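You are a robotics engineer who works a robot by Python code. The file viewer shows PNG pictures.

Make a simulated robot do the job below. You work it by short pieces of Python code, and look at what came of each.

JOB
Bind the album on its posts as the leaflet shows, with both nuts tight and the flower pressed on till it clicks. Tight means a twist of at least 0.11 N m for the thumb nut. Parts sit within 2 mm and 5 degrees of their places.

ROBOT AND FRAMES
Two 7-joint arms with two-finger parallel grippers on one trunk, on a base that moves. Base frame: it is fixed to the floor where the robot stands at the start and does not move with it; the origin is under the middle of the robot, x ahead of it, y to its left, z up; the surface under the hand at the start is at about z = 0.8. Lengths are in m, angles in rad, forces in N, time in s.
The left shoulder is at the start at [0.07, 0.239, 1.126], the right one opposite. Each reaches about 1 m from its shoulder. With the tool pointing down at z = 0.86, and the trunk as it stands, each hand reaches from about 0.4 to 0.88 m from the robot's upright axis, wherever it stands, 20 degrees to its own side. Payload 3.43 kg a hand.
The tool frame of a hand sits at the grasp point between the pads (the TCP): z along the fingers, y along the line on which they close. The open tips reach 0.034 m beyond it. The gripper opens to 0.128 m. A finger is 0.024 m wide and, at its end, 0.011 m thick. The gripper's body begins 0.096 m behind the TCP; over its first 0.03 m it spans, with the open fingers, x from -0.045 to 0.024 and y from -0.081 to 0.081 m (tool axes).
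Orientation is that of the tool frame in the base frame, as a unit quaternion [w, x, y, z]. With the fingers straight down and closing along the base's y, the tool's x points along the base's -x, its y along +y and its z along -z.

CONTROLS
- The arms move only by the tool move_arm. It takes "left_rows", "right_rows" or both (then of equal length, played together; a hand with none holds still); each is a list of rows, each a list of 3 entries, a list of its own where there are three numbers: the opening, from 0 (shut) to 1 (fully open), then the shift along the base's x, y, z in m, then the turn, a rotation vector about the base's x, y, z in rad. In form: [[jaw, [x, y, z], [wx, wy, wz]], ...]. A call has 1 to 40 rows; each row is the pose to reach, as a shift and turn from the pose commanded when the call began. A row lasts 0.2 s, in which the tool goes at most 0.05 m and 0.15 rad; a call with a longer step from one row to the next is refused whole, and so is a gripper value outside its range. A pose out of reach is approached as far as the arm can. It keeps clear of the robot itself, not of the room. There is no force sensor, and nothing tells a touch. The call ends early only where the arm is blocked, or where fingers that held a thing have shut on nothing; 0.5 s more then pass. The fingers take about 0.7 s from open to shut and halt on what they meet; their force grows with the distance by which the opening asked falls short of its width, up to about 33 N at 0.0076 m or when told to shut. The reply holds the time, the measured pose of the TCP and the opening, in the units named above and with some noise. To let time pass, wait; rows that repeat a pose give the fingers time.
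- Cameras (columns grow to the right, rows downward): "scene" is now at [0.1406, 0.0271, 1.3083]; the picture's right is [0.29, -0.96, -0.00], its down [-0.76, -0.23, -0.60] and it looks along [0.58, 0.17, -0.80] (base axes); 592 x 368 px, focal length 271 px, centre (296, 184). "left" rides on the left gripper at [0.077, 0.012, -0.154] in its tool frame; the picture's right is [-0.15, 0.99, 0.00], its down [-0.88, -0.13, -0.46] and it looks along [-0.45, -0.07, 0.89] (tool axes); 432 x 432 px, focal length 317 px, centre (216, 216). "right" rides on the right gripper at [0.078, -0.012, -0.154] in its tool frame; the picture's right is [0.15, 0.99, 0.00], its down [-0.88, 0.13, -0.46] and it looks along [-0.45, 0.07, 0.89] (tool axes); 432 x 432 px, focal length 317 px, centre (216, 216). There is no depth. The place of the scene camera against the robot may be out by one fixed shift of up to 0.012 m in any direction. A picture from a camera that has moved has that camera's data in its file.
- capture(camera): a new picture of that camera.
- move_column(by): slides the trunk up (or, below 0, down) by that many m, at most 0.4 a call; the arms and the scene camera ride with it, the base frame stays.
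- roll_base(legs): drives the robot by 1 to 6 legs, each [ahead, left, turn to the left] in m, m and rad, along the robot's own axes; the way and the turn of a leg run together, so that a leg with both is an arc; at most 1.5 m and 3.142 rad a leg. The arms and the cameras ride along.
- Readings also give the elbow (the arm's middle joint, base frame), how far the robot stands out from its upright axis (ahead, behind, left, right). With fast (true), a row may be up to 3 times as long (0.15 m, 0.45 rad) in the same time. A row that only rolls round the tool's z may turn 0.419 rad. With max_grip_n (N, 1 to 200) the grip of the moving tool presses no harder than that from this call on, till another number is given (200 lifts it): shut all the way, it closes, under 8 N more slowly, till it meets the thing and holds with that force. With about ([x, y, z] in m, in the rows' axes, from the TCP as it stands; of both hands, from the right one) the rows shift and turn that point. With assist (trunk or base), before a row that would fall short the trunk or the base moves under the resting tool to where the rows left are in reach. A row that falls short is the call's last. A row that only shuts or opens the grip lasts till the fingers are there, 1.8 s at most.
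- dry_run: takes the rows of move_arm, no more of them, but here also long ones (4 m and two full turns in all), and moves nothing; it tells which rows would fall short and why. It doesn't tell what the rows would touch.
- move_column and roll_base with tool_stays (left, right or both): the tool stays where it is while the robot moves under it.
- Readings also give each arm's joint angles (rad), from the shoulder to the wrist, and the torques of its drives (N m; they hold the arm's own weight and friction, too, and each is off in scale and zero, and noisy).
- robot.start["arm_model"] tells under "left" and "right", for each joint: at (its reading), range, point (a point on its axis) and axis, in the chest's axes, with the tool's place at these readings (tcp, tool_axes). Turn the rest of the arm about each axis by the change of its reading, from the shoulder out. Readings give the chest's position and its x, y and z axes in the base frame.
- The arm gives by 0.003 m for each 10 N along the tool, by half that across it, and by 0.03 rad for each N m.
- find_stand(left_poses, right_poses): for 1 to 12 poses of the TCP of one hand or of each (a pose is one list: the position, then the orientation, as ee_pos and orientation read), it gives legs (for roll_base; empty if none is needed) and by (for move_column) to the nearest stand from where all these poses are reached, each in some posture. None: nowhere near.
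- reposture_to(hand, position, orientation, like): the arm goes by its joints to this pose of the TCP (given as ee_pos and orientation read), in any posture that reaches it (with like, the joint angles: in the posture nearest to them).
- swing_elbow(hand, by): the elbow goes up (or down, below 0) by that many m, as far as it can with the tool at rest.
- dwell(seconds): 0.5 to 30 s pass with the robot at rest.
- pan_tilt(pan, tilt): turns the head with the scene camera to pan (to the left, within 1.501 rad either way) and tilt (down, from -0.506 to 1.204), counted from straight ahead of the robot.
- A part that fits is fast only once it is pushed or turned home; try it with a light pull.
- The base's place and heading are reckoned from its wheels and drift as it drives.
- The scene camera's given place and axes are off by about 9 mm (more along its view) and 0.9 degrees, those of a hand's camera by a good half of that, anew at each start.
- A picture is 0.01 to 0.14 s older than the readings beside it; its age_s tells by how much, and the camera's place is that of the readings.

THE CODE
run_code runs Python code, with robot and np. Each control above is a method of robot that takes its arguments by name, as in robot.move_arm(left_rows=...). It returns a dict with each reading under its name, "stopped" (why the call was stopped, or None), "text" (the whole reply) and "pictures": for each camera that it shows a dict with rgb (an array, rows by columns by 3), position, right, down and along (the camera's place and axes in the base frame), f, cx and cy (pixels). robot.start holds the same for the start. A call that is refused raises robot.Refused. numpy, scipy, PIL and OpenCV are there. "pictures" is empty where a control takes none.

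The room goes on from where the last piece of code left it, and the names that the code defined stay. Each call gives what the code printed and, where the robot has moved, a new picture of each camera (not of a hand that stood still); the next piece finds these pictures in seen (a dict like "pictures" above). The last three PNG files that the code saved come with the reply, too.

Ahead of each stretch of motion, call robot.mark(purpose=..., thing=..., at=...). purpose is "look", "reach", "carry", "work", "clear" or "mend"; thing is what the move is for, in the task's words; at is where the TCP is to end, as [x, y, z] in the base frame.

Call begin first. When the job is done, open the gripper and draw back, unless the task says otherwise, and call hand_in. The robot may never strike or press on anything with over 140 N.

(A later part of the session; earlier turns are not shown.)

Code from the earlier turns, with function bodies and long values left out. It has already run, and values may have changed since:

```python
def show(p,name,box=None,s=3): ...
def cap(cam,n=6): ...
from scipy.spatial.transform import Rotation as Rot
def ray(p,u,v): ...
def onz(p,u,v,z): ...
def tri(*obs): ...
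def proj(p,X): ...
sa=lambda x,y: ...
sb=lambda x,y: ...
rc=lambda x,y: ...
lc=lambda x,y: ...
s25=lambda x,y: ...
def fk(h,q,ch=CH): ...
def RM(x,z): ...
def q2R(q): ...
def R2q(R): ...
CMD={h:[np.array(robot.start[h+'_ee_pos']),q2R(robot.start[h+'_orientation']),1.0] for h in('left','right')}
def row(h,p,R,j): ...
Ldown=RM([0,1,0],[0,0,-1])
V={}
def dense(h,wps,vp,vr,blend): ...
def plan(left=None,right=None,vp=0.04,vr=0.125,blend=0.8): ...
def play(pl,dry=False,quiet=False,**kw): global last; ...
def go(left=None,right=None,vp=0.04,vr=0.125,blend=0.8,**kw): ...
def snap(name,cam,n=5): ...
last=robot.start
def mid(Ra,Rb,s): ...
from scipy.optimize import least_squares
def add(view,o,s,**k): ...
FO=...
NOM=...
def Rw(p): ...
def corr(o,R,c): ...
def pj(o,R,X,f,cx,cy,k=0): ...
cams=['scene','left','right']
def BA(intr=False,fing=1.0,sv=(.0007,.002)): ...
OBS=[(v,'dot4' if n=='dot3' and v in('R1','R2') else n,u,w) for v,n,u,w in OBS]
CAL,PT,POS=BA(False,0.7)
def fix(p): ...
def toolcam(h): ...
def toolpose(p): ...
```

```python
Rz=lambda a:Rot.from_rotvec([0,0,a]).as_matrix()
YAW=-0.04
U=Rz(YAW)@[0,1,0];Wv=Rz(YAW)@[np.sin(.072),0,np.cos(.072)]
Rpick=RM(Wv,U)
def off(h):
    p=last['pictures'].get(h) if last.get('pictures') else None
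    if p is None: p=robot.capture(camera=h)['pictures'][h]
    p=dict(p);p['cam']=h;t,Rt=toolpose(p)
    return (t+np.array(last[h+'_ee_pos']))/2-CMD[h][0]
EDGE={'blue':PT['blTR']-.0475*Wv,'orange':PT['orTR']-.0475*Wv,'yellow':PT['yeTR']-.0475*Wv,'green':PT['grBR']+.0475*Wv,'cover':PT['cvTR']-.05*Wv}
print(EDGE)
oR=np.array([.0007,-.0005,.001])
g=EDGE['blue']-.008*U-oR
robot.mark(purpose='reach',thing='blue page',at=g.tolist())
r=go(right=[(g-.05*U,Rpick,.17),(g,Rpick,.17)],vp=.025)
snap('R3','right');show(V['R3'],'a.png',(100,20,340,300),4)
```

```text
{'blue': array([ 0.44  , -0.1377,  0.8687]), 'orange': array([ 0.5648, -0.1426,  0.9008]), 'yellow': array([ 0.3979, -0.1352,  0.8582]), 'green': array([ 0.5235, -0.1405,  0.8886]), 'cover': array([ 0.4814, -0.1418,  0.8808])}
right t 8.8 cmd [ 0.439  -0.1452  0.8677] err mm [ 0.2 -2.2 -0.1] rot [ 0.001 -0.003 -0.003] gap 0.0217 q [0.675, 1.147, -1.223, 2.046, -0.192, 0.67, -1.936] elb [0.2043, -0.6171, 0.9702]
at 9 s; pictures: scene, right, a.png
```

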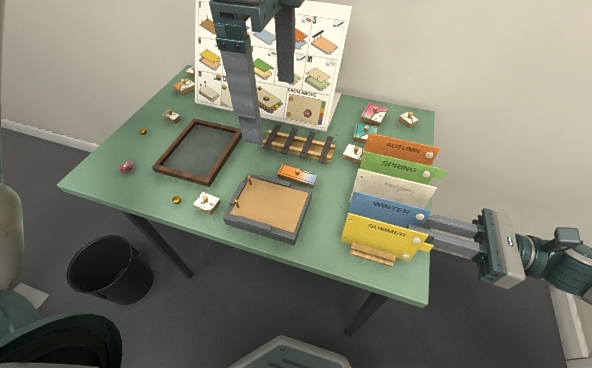

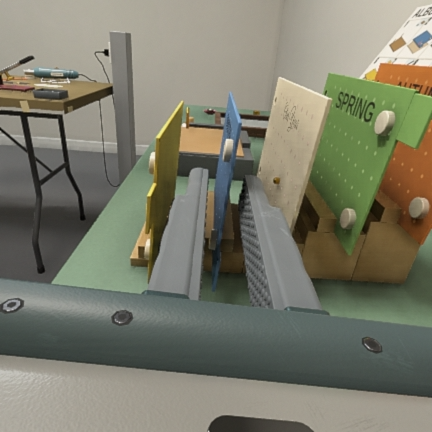

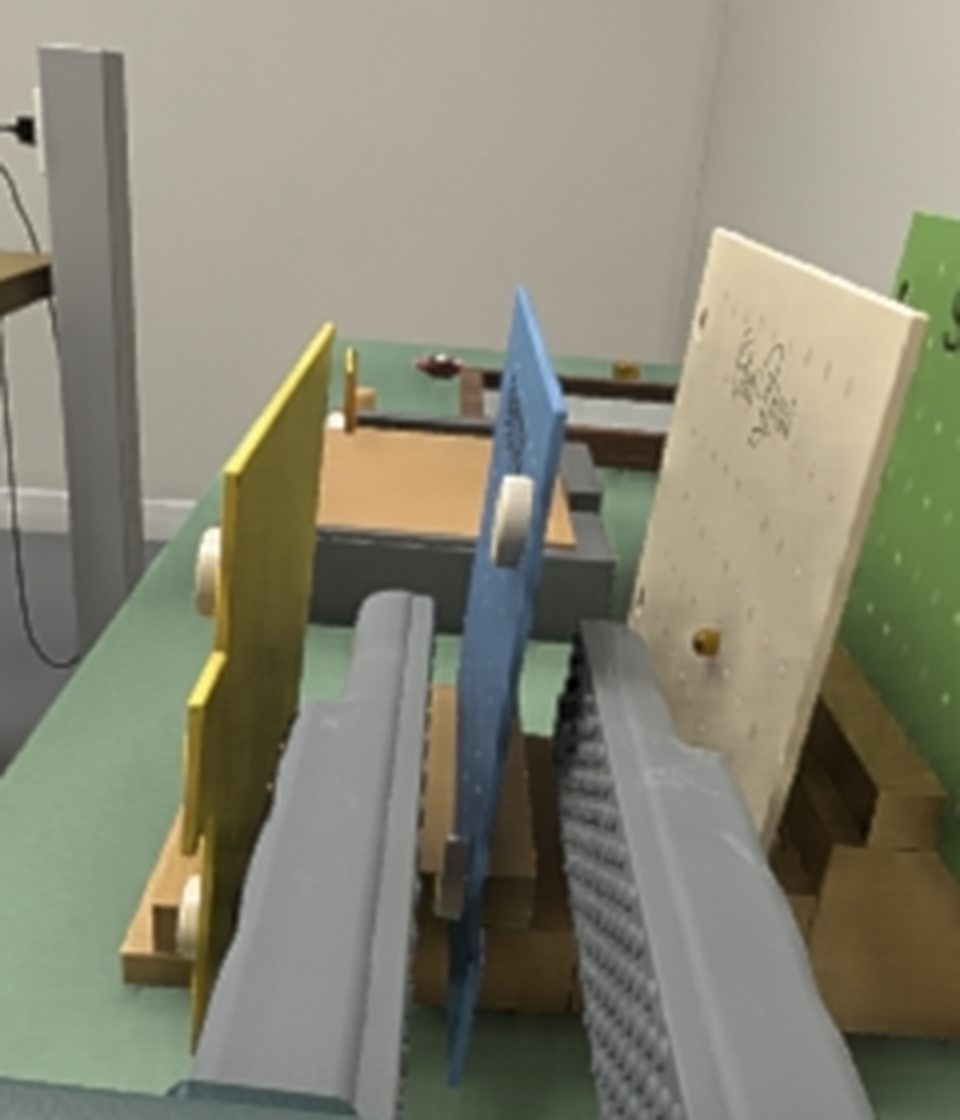

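```python
def onplane(p,u,v,ax,val):
    o,d=ray(p,u,v);return o+d*(val-o[ax])/d[ax]
TC=toolcam('right')
print(onplane(TC,100+560/4,20+412/4,0,.0475),onplane(TC,100+521/4,20+289/4,0,.0475),onplane(TC,100+454/4,20+1085/4,0,-.0475))
add('R3',(100,20),4,blTR=(560,412),blTL=(521,289),blTab=(454,1085),yeTL=(330,324),yeTR=(231,470),cvTL=(720,229),cvTR=(920,316),pNt=(352,348),pNb=(349,432),bFR=(574,544),stud=(702,644),grTL=(917,213),nut2=(627,368))
CAL,PT,POS=BA(False,0.7)
print({k:v.round(4).tolist() for k,v in PT.items() if k[:2] in('bl','ye','cv','pN','pF','st','nu')})
```

```text
[0.0475 0.0001 0.0081] [0.0475 0.0004 0.1397] [-0.0475  0.0004 -0.0091]
cost 84.15384271359954
[[ 0.0081 -0.0031 -0.0045  0.0071  0.0067  0.0105 -0.     -0.    ]
 [ 0.0001 -0.0061 -0.0023  0.0042  0.0067  0.0045  0.     -0.    ]
 [-0.0037 -0.0004 -0.0018 -0.0087 -0.0037 -0.001   0.     -0.    ]]
L0 rms 0.31 [-0.3 -0.1  0.3  0.4 -1.   0.5] []
L1 rms 0.37 [ 0.1  0.3  0.2 -1.2  0.8  0.4] []
L2 rms 0.33 [-0.2 -0.1 -0.6  0.5 -0.1 -0.3] []
R0 rms 0.42 [ 0.8 -0.1  0.2  0.8  2.3  1.8] []
R1 rms 0.46 [ 0.1 -0.4  0.2  0.7  1.2 -1. ] []
R2 rms 0.43 [-0.1  0.8 -0.2 -2.  -0.5  0.4] []
R3 rms 0.27 [ 0.2 -0.3 -0.6  0.1 -0.9 -0.7] []
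S0 rms 0.49 [-0.1  0.1 -0.   0.5 -0.   0.5] []
S2 rms 0.50 [ 0.1 -0.1 -0.  -0.3  0.2 -0.2] []
fing [[0.5, -0.5], [-0.3, 1.4], [-0.6, -1.2], [-1.4, 0.2], [0.3, 0.4], [-0.7, -1.4], [-1.5, 1.9], [1.9, 0.5], [-1.3, -0.7], [0.0, -0.8], [1.2, 1.5], [-0.0, -1.1], [0.1, -0.2]]
{'blBL': [0.4414, -0.0012, 0.8246], 'blTL': [0.4487, -0.0036, 0.9148], 'blTR': [0.4433, -0.1379, 0.9154], 'blTab': [0.4363, -0.1576, 0.8223], 'cvBL': [0.4828, 0.0004, 0.8351], 'cvBR': [0.4777, -0.1405, 0.8296], 'cvTL': [0.4907, -0.0031, 0.9304], 'cvTR': [0.4849, -0.1419, 0.9305], 'nut1': [0.3989, 0.3734, 0.8065], 'nut2': [0.577, 0.5862, 0.8073], 'pFb': [0.4676, 0.2177, 0.8331], 'pFt': [0.4674, 0.2172, 0.8642], 'pNb': [0.4045, 0.22, 0.8326], 'pNt': [0.4042, 0.22, 0.8642], 'stud': [0.479, -0.0916, 0.868], 'yeTL': [0.4069, -0.0017, 0.9044], 'yeTR': [0.4016, -0.1357, 0.9049]}
at 9 s; pictures: none, as the robot has not moved
```

```python
def grip(h,j,n=1,**kw):
    p,R,_=CMD[h];return play({h:[(p,R,j)]*n},**kw)
Rhand=RM(Rz(YAW)@[1,0,0],U);Lj=Rz(YAW)@Ldown
Hc=np.array([.436,.14,1.03])
grip('right',0,max_grip_n=20)
hp=Hc-.0755*U-oR
robot.mark(purpose='carry',thing='blue page',at=hp.tolist())
g=CMD['right'][0]
up=g+Wv*(1.015-g[2])
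pl=plan(right=[(up,Rpick,0),(hp-.03*U,Rhand,0),(hp,Rhand,0)])
print(play(pl,dry=True))
r=play(pl)
snap('L3','left');snap('R4','right');show(V['L3'],'a.png');show(V['R4'],'b.png')
```

```text
right t 9.8 cmd [ 0.439  -0.1452  0.8677] err mm [ 0.6 -2.   0.1] rot [ 0.001 -0.003 -0.001] gap 0.0007 q [0.675, 1.145, -1.222, 2.044, -0.19, 0.67, -1.934] elb [0.2043, -0.6171, 0.9702]
every row is in reach
right t 14.8 cmd [0.4323 0.0651 1.029 ] err mm [-0.2 -0.4 -0.5] rot [-0. -0.  0.] gap 0.0008 q [1.286, 0.756, -1.545, 2.342, 0.173, -0.054, -0.445] elb [0.3895, -0.5082, 1.0311]
at 15 s; pictures: scene, right, a.png, b.png
```

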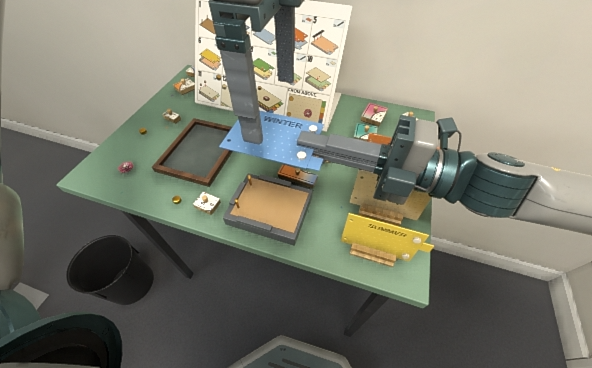

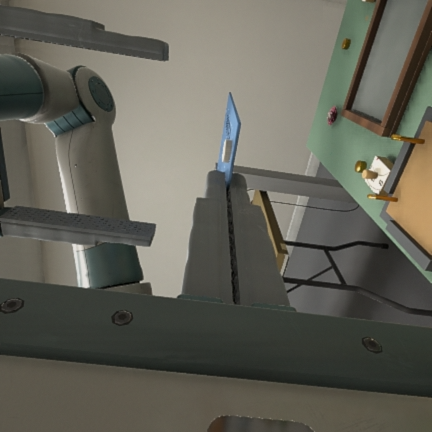

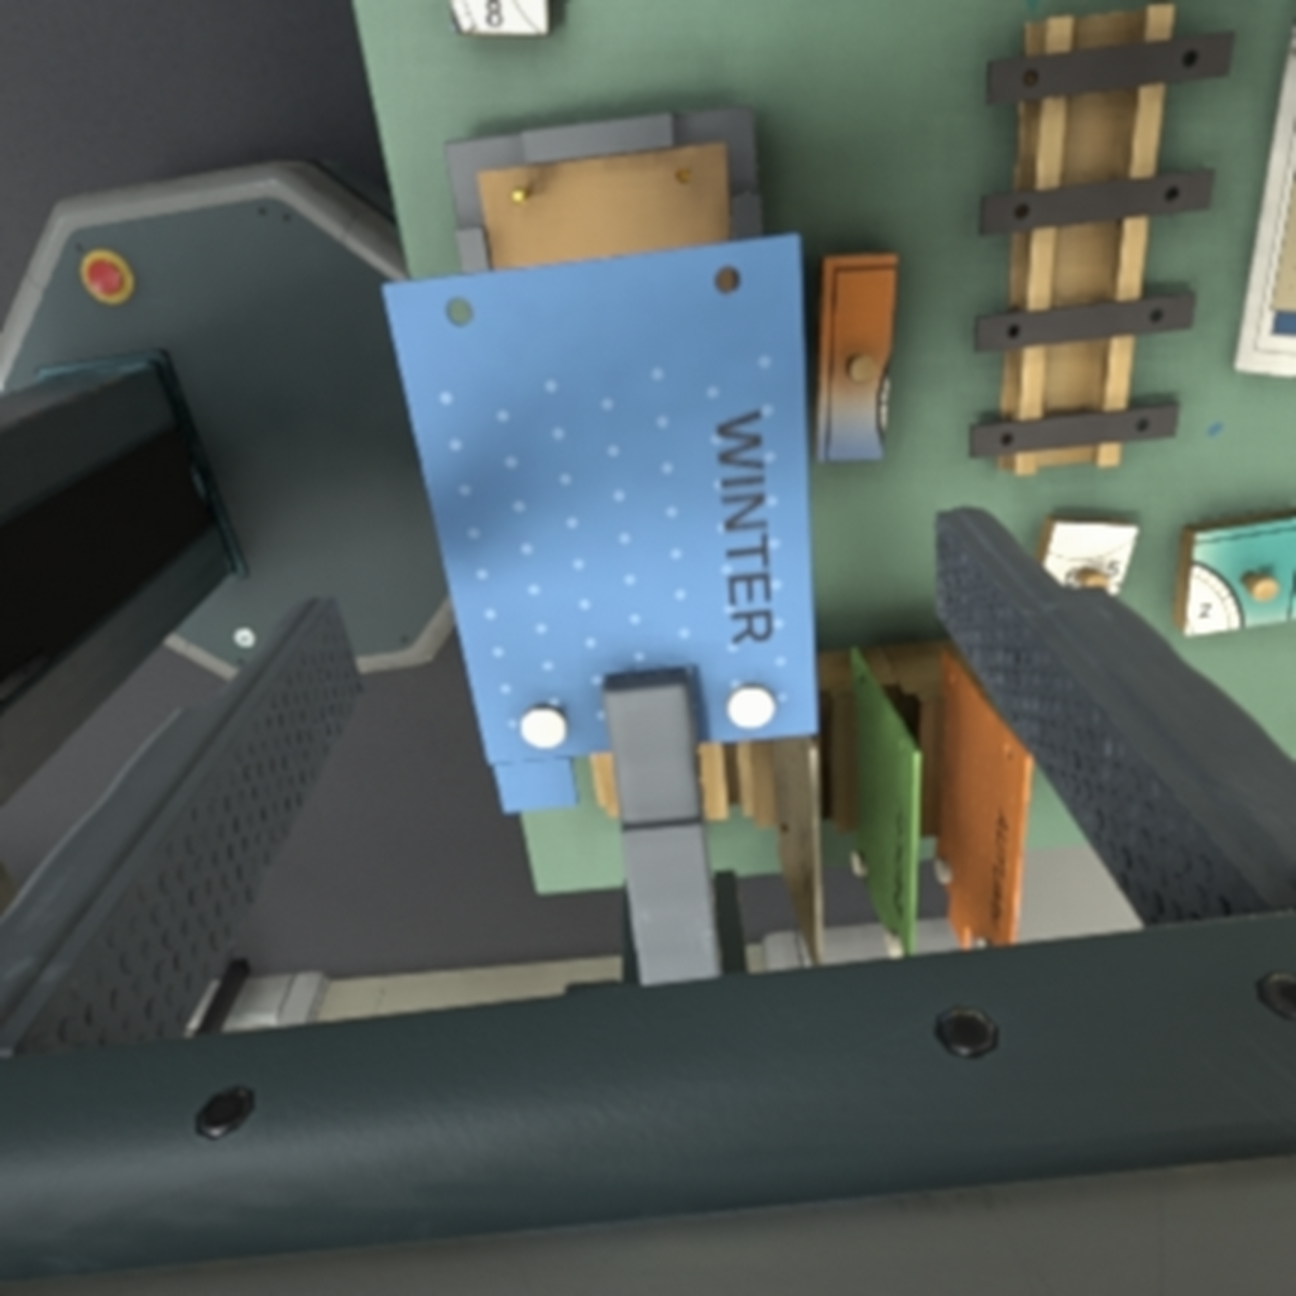

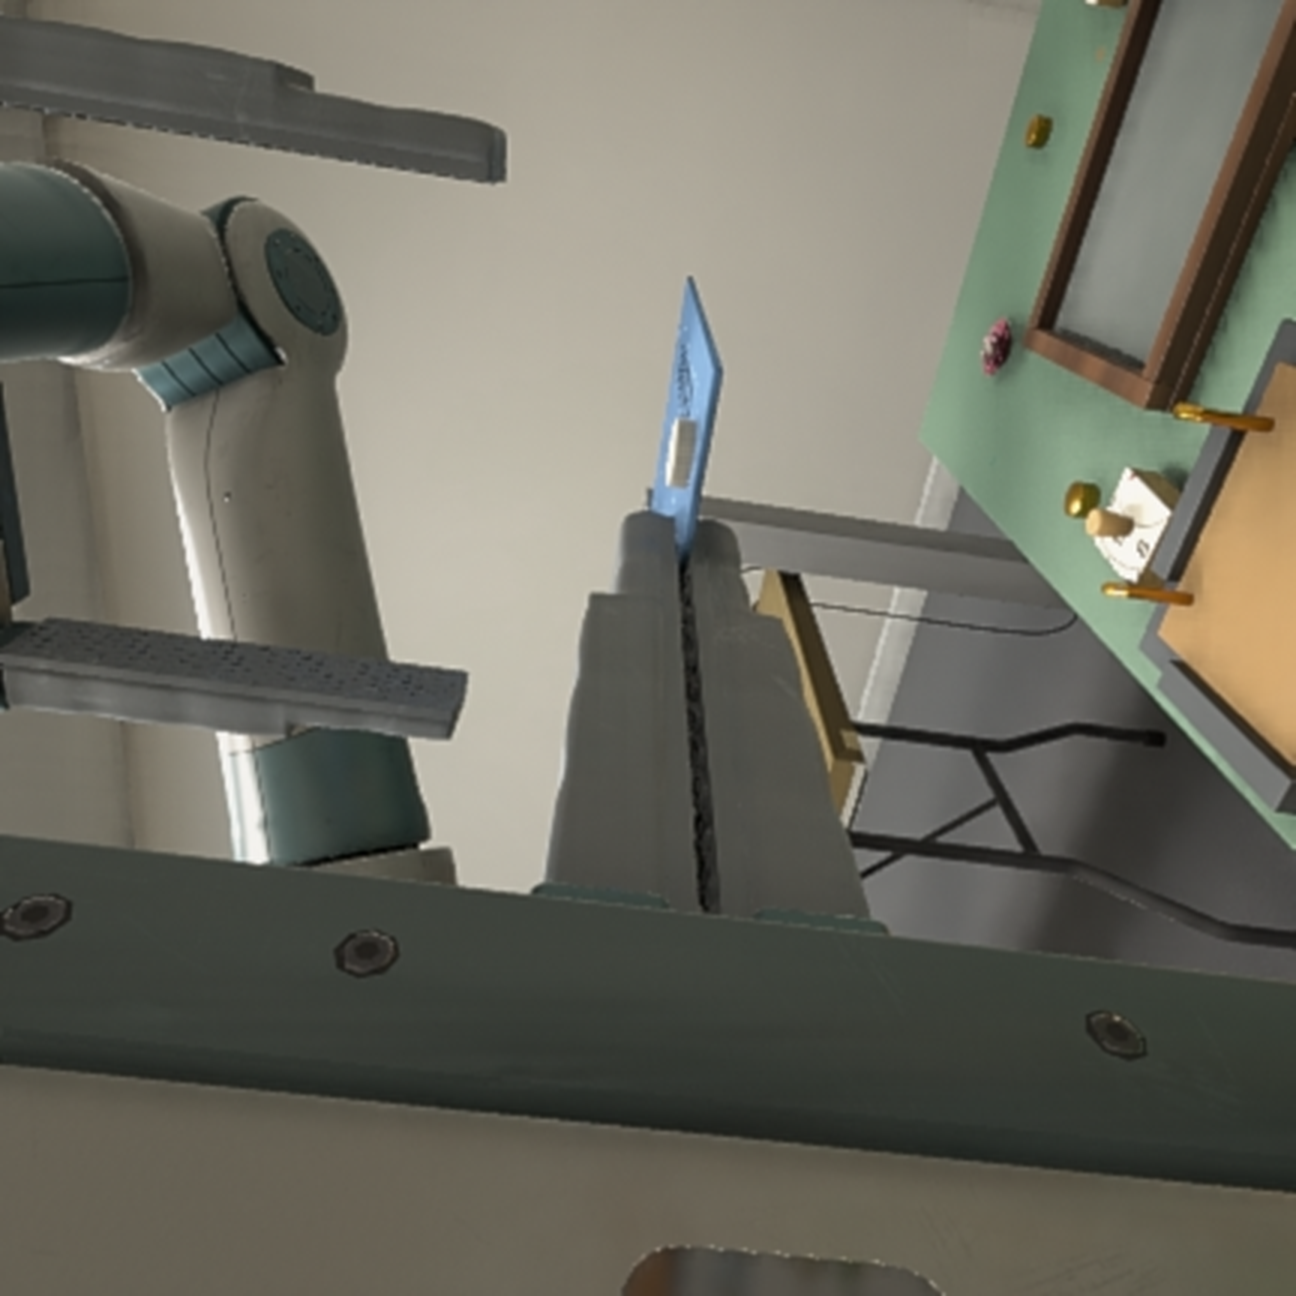

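```python
add('R4',(0,0),3,pFt=(1174,410),pFb=(1269,425),pNt=(1103,590),pNb=(1190,599),bNL=(1157,633),bFL=(1282,363),knob9=(1096,520),nut1=(1080,499),nut2=(1037,131),frNR=(1142,401),frNL=(1026,338),h1TL=(690,277),h1TR=(721,372))
add('L3',(0,0),3,h1TL=(799,233),h1TR=(818,733),pNt=(519,195),bNL=(478,173),bFL=(725,143),s1n=(1031,77),s1f=(1190,58),s4n=(1007,439),s4f=(1143,424),leafR=(1236,369),dot2=(1215,430),tabNR=(537,894),grTL=(919,751))
CAL,PT,POS=BA(False,0.7)
print({k:v.round(4).tolist() for k,v in PT.items() if k[:2] in('h1','pN','pF','nu')})
p=fix(V['L3']);print(toolpose(V['L3'])[0],toolpose(V['R4'])[0],last['left_ee_pos'])
for z in(1.029,1.031):
  Q=np.array([onz(p,u/3,v/3,z) for u,v in[(384,287),(799,233),(818,733),(489,765),(459,311),(727,279),(445,313),(473,309)]])
  print(Q,Q[:4].mean(0),[np.linalg.norm(Q[a]-Q[b]).round(4) for a,b in[(0,1),(1,2),(2,3),(3,0),(4,5),(6,7)]])
p=fix(V['R4']);tl=toolpose(V['L3'])[0]
print(onplane(p,506/3,182/3,1,tl[1]-.012),onplane(p,452/3,712/3,1,tl[1]-.012))
show(V['R4'],'a.png',(345,115,432,230),10)
```

```text
cost 105.87855158327974
[[ 0.0076 -0.0027 -0.005   0.0076  0.0078  0.0095 -0.     -0.    ]
 [-0.0003 -0.0059 -0.0027  0.0045  0.0078  0.005   0.     -0.    ]
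 [-0.0035 -0.0009 -0.0027 -0.0105 -0.0042 -0.002   0.     -0.    ]]
L0 rms 0.44 [-0.3 -0.   0.2  0.5 -1.6  0.6] []
L1 rms 0.42 [-0.   0.4  0.2 -1.4  0.3  0.3] []
L2 rms 0.32 [-0.4 -0.  -0.6  0.  -0.3 -0.8] []
L3 rms 0.27 [-0.2  0.1  0.   0.2  0.4  0.5] []
R0 rms 0.44 [0.8 0.  0.2 1.3 1.9 1.8] []
R1 rms 0.50 [ 0.1 -0.5  0.1  1.2  0.9 -0.5] []
R2 rms 0.42 [-0.2  0.7 -0.2 -1.3 -0.6  0.6] []
R3 rms 0.26 [-0.  -0.5 -0.5  0.4 -0.9 -0.4] []
R4 rms 0.75 [ 0.6 -0.9 -0.4 -0.3  0.8 -1.2] [('frNR', np.float64(2.0))]
S0 rms 0.49 [-0.   0.1 -0.   0.5 -0.   0.4] []
S2 rms 0.48 [ 0.1 -0.1  0.  -0.3  0.2 -0.1] []
fing [[0.8, -0.2], [0.0, 1.6], [-1.0, -0.8], [-1.8, 0.4], [0.5, 0.8], [-1.0, -1.0], [-1.8, 2.1], [1.9, 0.9], [-1.5, -0.3], [0.6, -0.9], [1.7, 1.2], [0.1, -1.3], [0.2, -0.4]]
{'h1TL': [0.4843, 0.204, 1.028], 'h1TR': [0.4797, 0.0678, 1.0279], 'nut1': [0.3987, 0.3734, 0.8059], 'nut2': [0.5768, 0.5866, 0.8064], 'pFb': [0.4672, 0.2173, 0.833], 'pFt': [0.467, 0.2171, 0.865], 'pNb': [0.4041, 0.2197, 0.8327], 'pNt': [0.4035, 0.2197, 0.8645]}
[0.4373 0.1396 1.1126] [0.4303 0.0644 1.0285] [0.4372, 0.1391, 1.1128]
[[0.3873 0.2067 1.029 ]
 [0.4842 0.2041 1.029 ]
 [0.4797 0.0686 1.029 ]
 [0.3821 0.0723 1.029 ]
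 [0.4033 0.1989 1.029 ]
 [0.4668 0.1967 1.029 ]
 [0.4    0.199  1.029 ]
 [0.4067 0.1989 1.029 ]] [0.4333 0.1379 1.029 ] [np.float64(0.097), np.float64(0.1356), np.float64(0.0977), np.float64(0.1345), np.float64(0.0635), np.float64(0.0067)]
[[0.3878 0.2068 1.031 ]
 [0.4839 0.2042 1.031 ]
 [0.4795 0.0699 1.031 ]
 [0.3826 0.0736 1.031 ]
 [0.4037 0.1991 1.031 ]
 [0.4667 0.1969 1.031 ]
 [0.4004 0.1992 1.031 ]
 [0.4071 0.1991 1.031 ]] [0.4335 0.1386 1.031 ] [np.float64(0.0962), np.float64(0.1344), np.float64(0.0969), np.float64(0.1334), np.float64(0.063), np.float64(0.0067)]
[0.5011 0.1276 1.0739] [0.3723 0.1276 1.0775]
at 15 s; pictures: a.png
```

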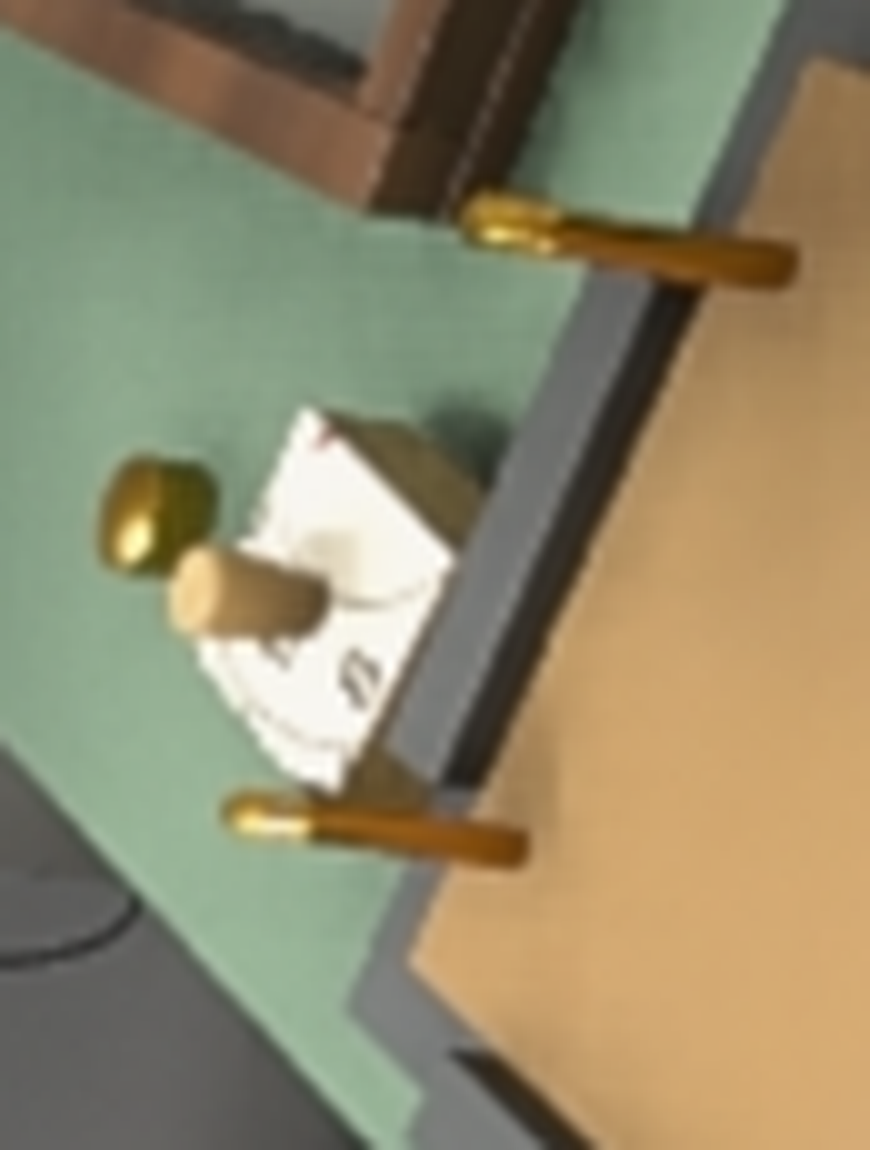

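```python
oL=np.array([-.0027,-.0005,.0026])
Lj=Rz(-.036)@Ldown
lh=np.array([.4333,.138,1.0575])-oL
robot.mark(purpose='reach',thing='blue page',at=lh.tolist())
r=go(left=[(lh,Lj,.86)],vp=.025)
snap('L4','left');snap('R5','right');show(V['L4'],'a.png');show(V['R5'],'b.png',(130,20,330,270),5)
print(toolpose(V['L4'])[0],toolpose(V['R5'])[0])
```

```text
left t 16.0 cmd [0.436  0.1385 1.0549] err mm [-0.9 -0.4  4. ] rot [-0.001  0.001  0.002] gap 0.1097 q [1.873, 0.644, -1.403, 2.208, 1.974, -1.7, 0.003] elb [0.4138, 0.4712, 1.2393]
[0.4348 0.1388 1.0586] [0.4307 0.0642 1.0287]
at 16 s; pictures: scene, left, a.png, b.png
```

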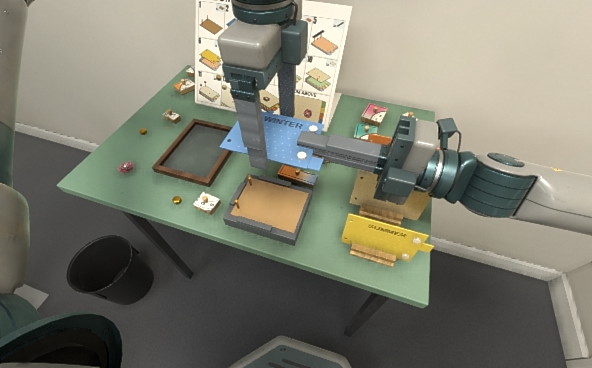

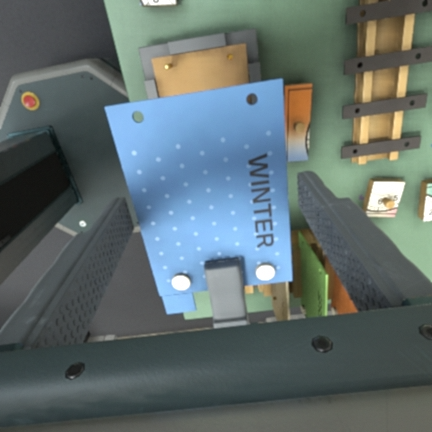

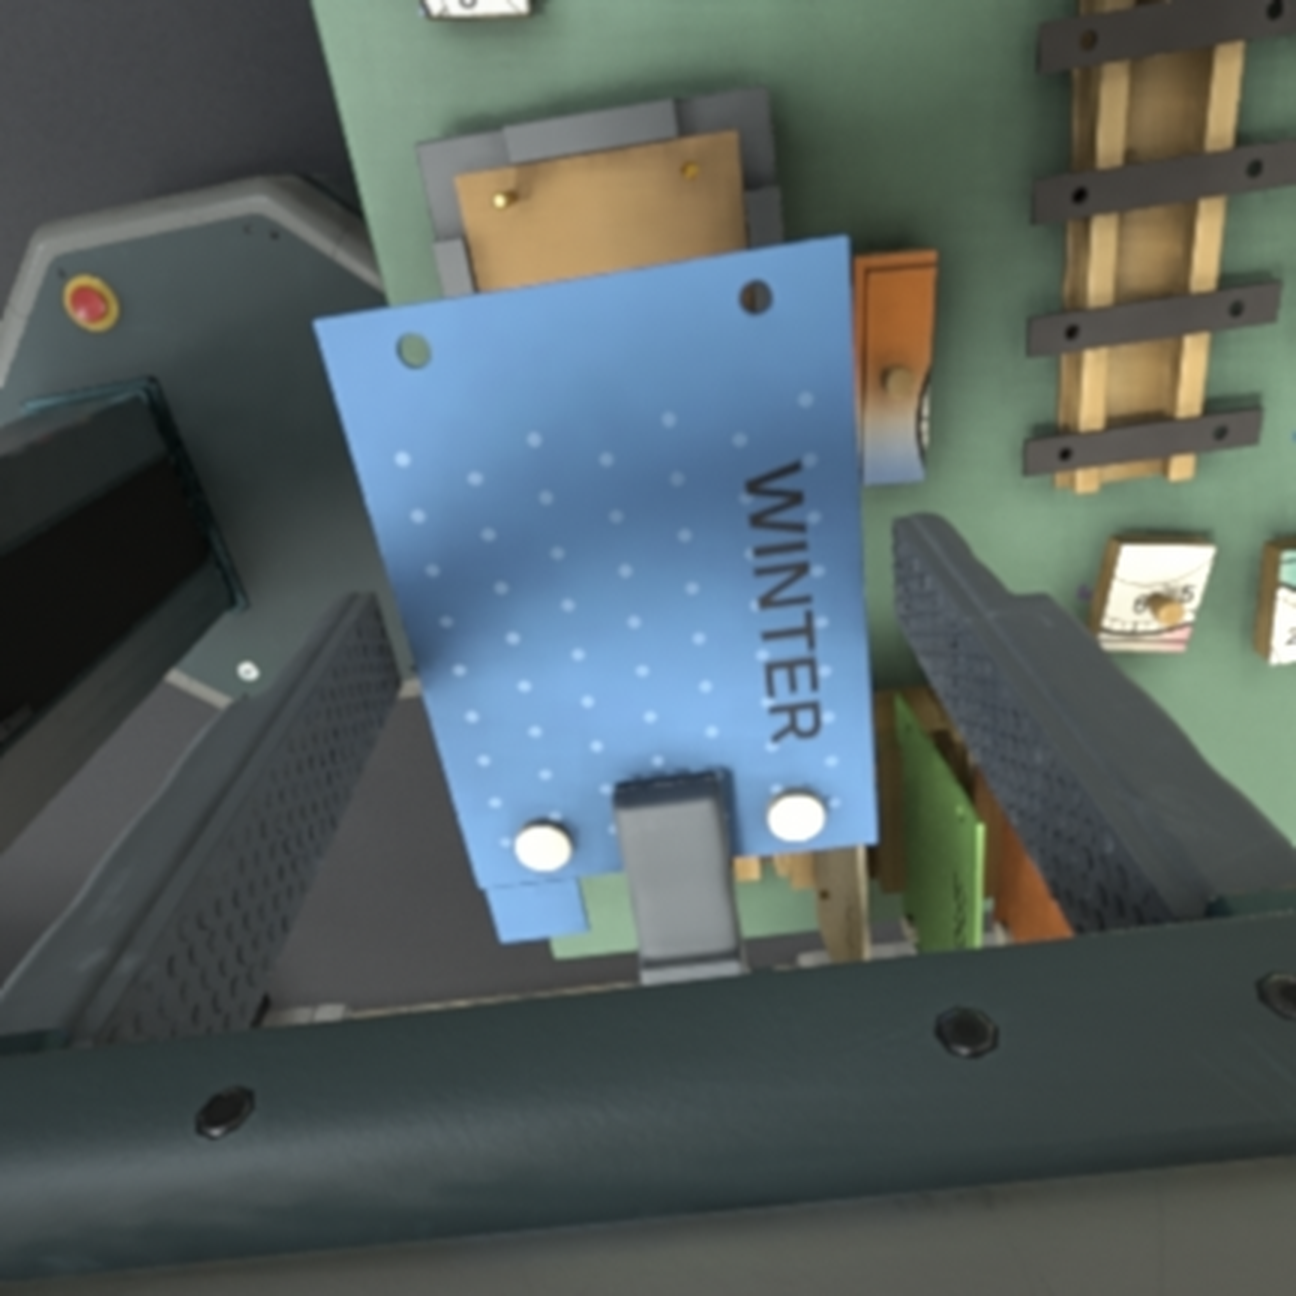

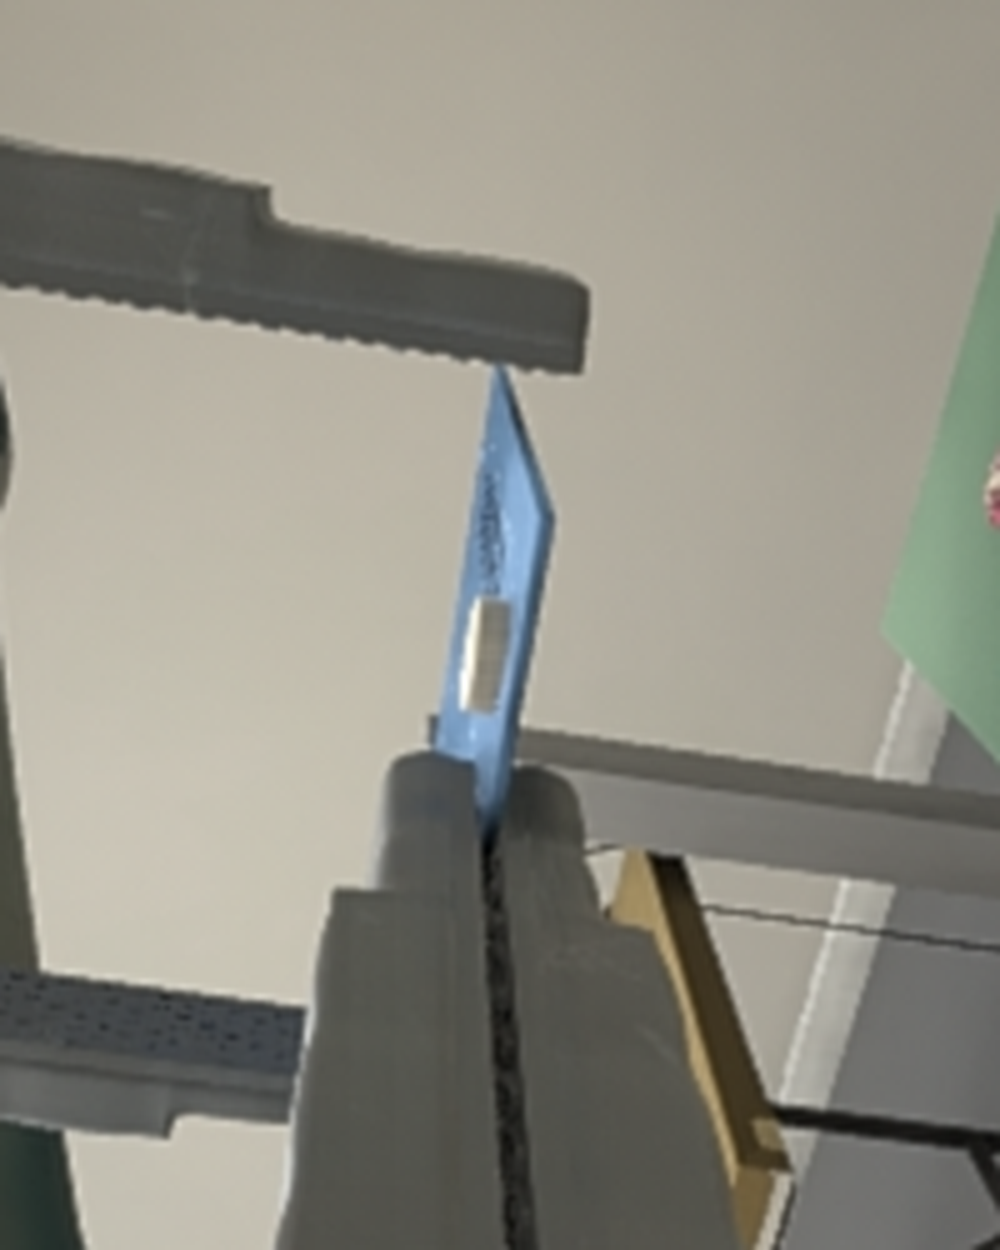

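```python
TL=toolcam('left')
Q=np.array([onz(TL,u/3,v/3,.028) for u,v in[(314,321),(849,234),(878,842),(479,889),(414,351),(756,297)]]);print(Q,Q[:4].mean(0))
assert abs(Q[:4,1].mean())<.002
r=grip('left',0,max_grip_n=15)
assert r['left_finger_gap']>.09
rw=hp-.045*U
robot.mark(purpose='clear',thing='blue page',at=rw.tolist())
r=play({'right':[(hp,Rhand,.17),(hp-.012*U,Rhand,.17),(hp-.032*U,Rhand,.17),(rw,Rhand,.17)]})
print(r['left_finger_gap'])
snap('L5','left');snap('R6','right');show(V['L5'],'a.png');show(V['R6'],'b.png')
```

```text
[[ 0.0674 -0.0495  0.028 ]
 [ 0.0676  0.0476  0.028 ]
 [-0.0674  0.0474  0.028 ]
 [-0.0668 -0.05    0.028 ]
 [ 0.0596 -0.0329  0.028 ]
 [ 0.0596  0.0304  0.028 ]] [ 0.0002 -0.0011  0.028 ]
left t 17.2 cmd [0.436  0.1385 1.0549] err mm [-1.2 -0.4  3.9] rot [ 0.004  0.004 -0.001] gap 0.0971 q [1.873, 0.642, -1.403, 2.208, 1.976, -1.702, 0.005] elb [0.4129, 0.4711, 1.2391]
right t 18.9 cmd [0.4305 0.0201 1.029 ] err mm [-0.3 -2.7  1.8] rot [-0.    -0.001 -0.001] gap 0.0219 q [1.302, 0.885, -1.566, 2.367, 0.169, 0.051, -0.44] elb [0.3583, -0.548, 1.0486]
0.0971
at 19 s; pictures: scene, right, left, a.png, b.png
```

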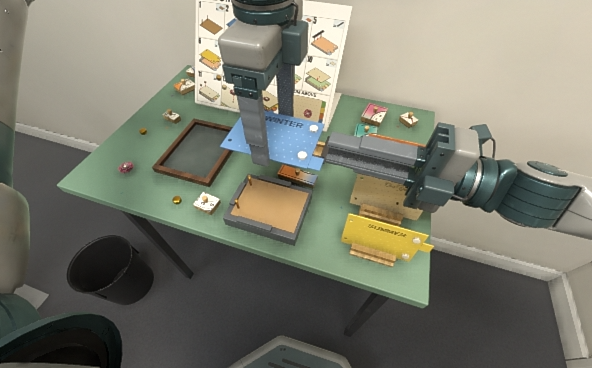

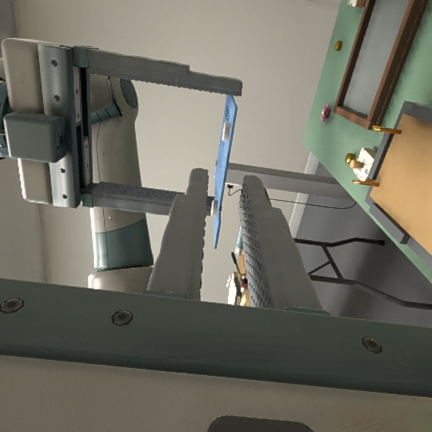

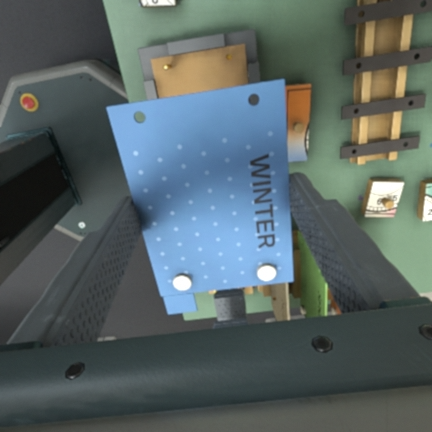

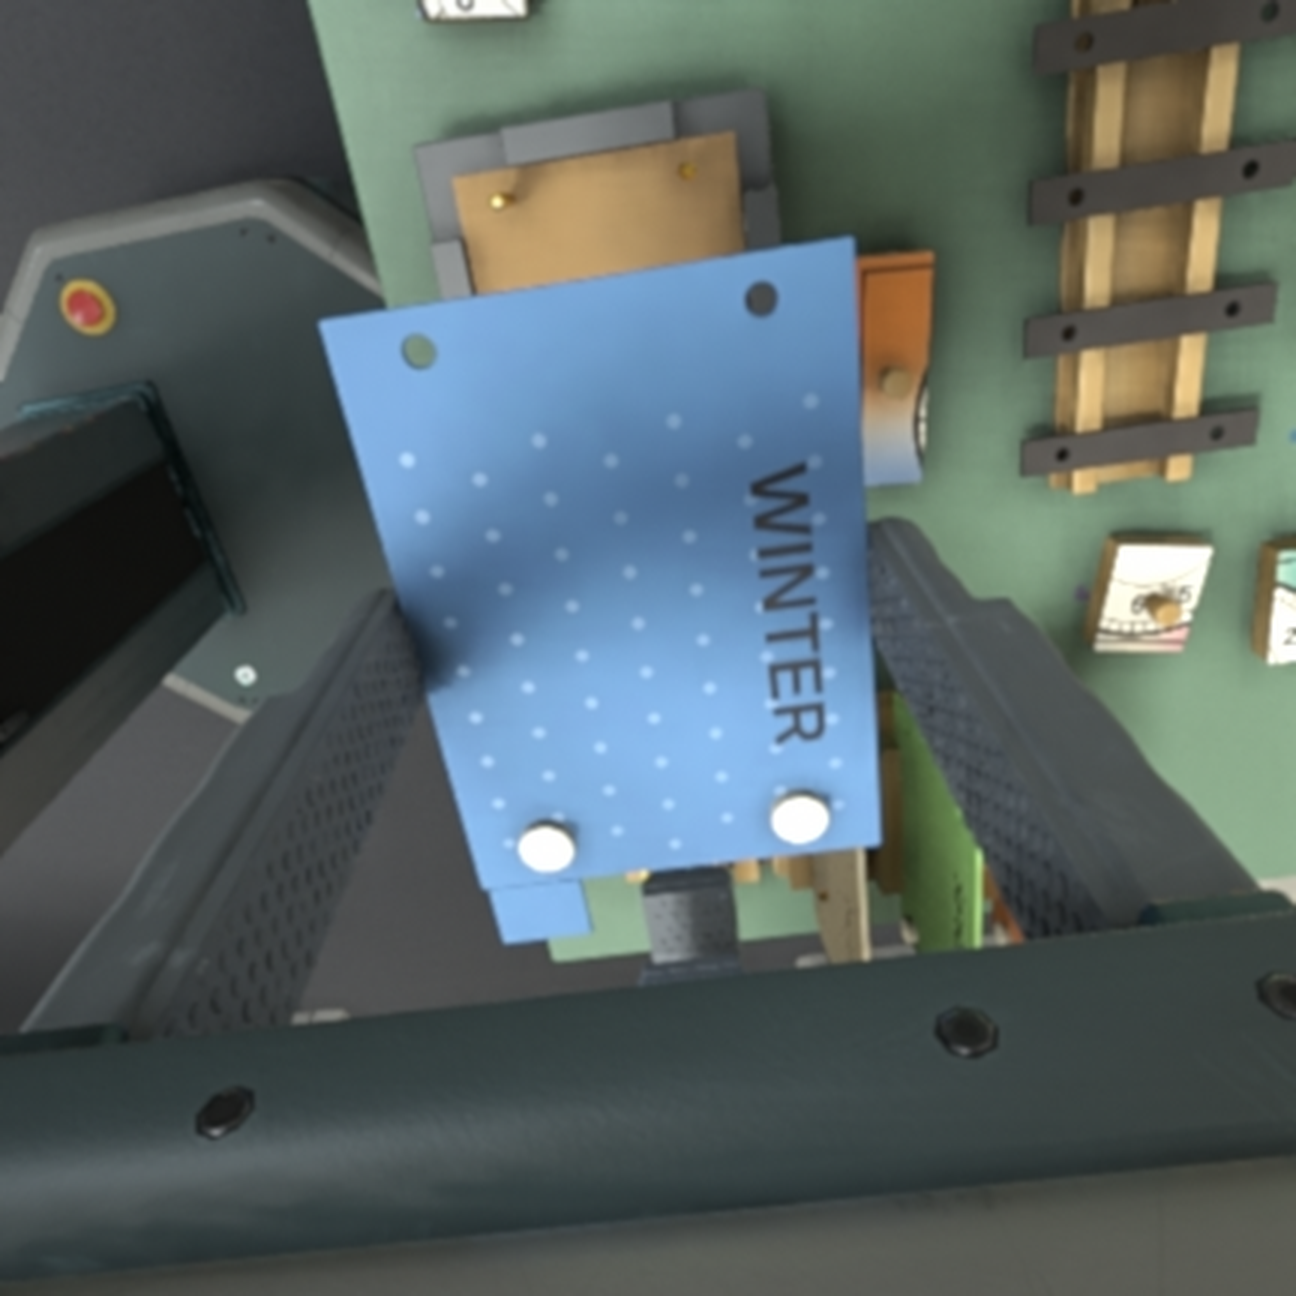

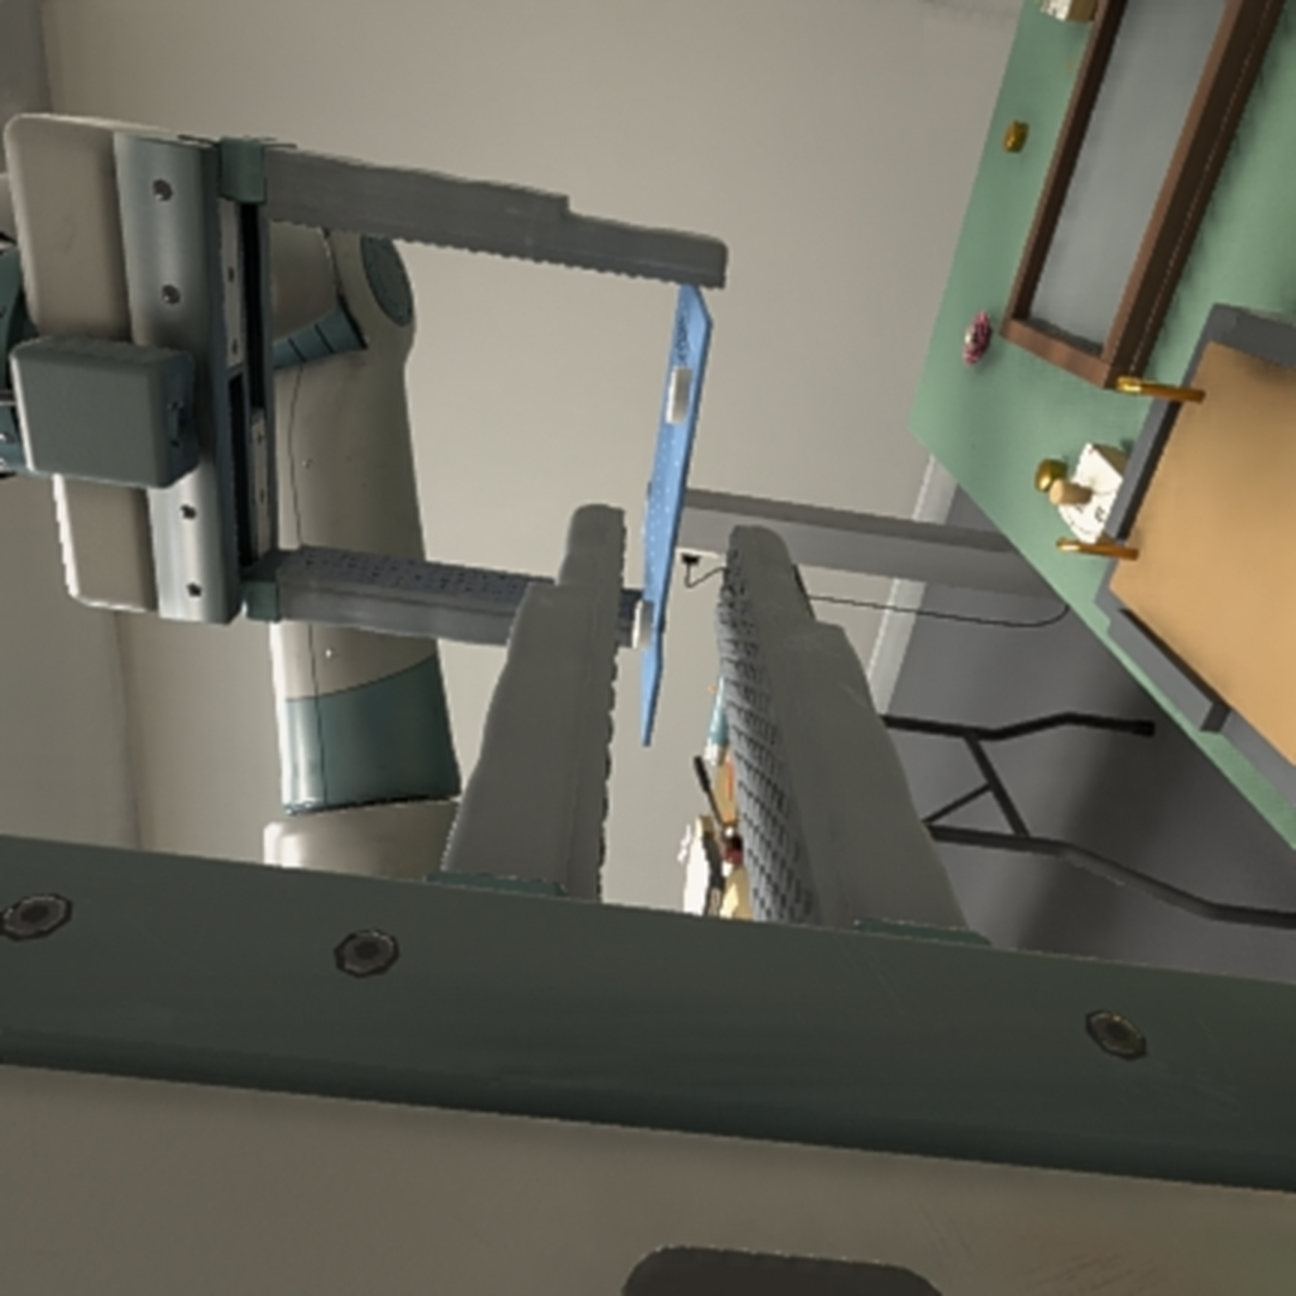

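```python
H=np.array([onz(TL,u/3,v/3,.028) for u,v in[(419,351),(762,299)]]);print(H)
p=fix(V['L5']);print(onz(p,498/3,202/3,.863),onz(p,687/3,171/3,.863))
PN=np.array([.4038,.2197,.865]);PF=np.array([.4670,.2172,.865])
def target(H,gap):
    d=PF-PN;a=np.arctan2(d[1],d[0]);e=Ldown@(H[1]-H[0]);b=np.arctan2(e[1],e[0])
    R=Rz(a-b)@Ldown
    return (PN+PF)/2+[0,0,gap]-R@H.mean(0),R
t,R=target(H,.007);print(t)
oL=np.array([-.0013,0,.0036])
robot.mark(purpose='carry',thing='blue page',at=[t[0],t[1],.876])
r=go(left=[(t-oL+[0,0,.06],R,0),(t-oL,R,0)])
snap('L6','left');snap('R7','right');show(V['L6'],'a.png',(95,55,305,150),7);show(V['R7'],'b.png',(300,80,432,260),6)
print(toolpose(V['L6'])[0]-t)
```

```text
[[ 0.0594 -0.032   0.028 ]
 [ 0.0591  0.0314  0.028 ]]
[0.4029 0.2196 0.863 ] [0.4659 0.2171 0.863 ]
[0.4337 0.1592 0.9   ]
left t 20.8 cmd [0.435  0.1592 0.8964] err mm [-1.7 -0.5  1.6] rot [ 0.003 -0.003 -0.003] gap 0.0971 q [1.611, 0.714, -1.576, 2.342, 1.602, -1.569, 0.019] elb [0.4139, 0.4966, 1.135]
[-0.0016 -0.0005 -0.0021]
at 21 s; pictures: scene, left, a.png, b.png
```

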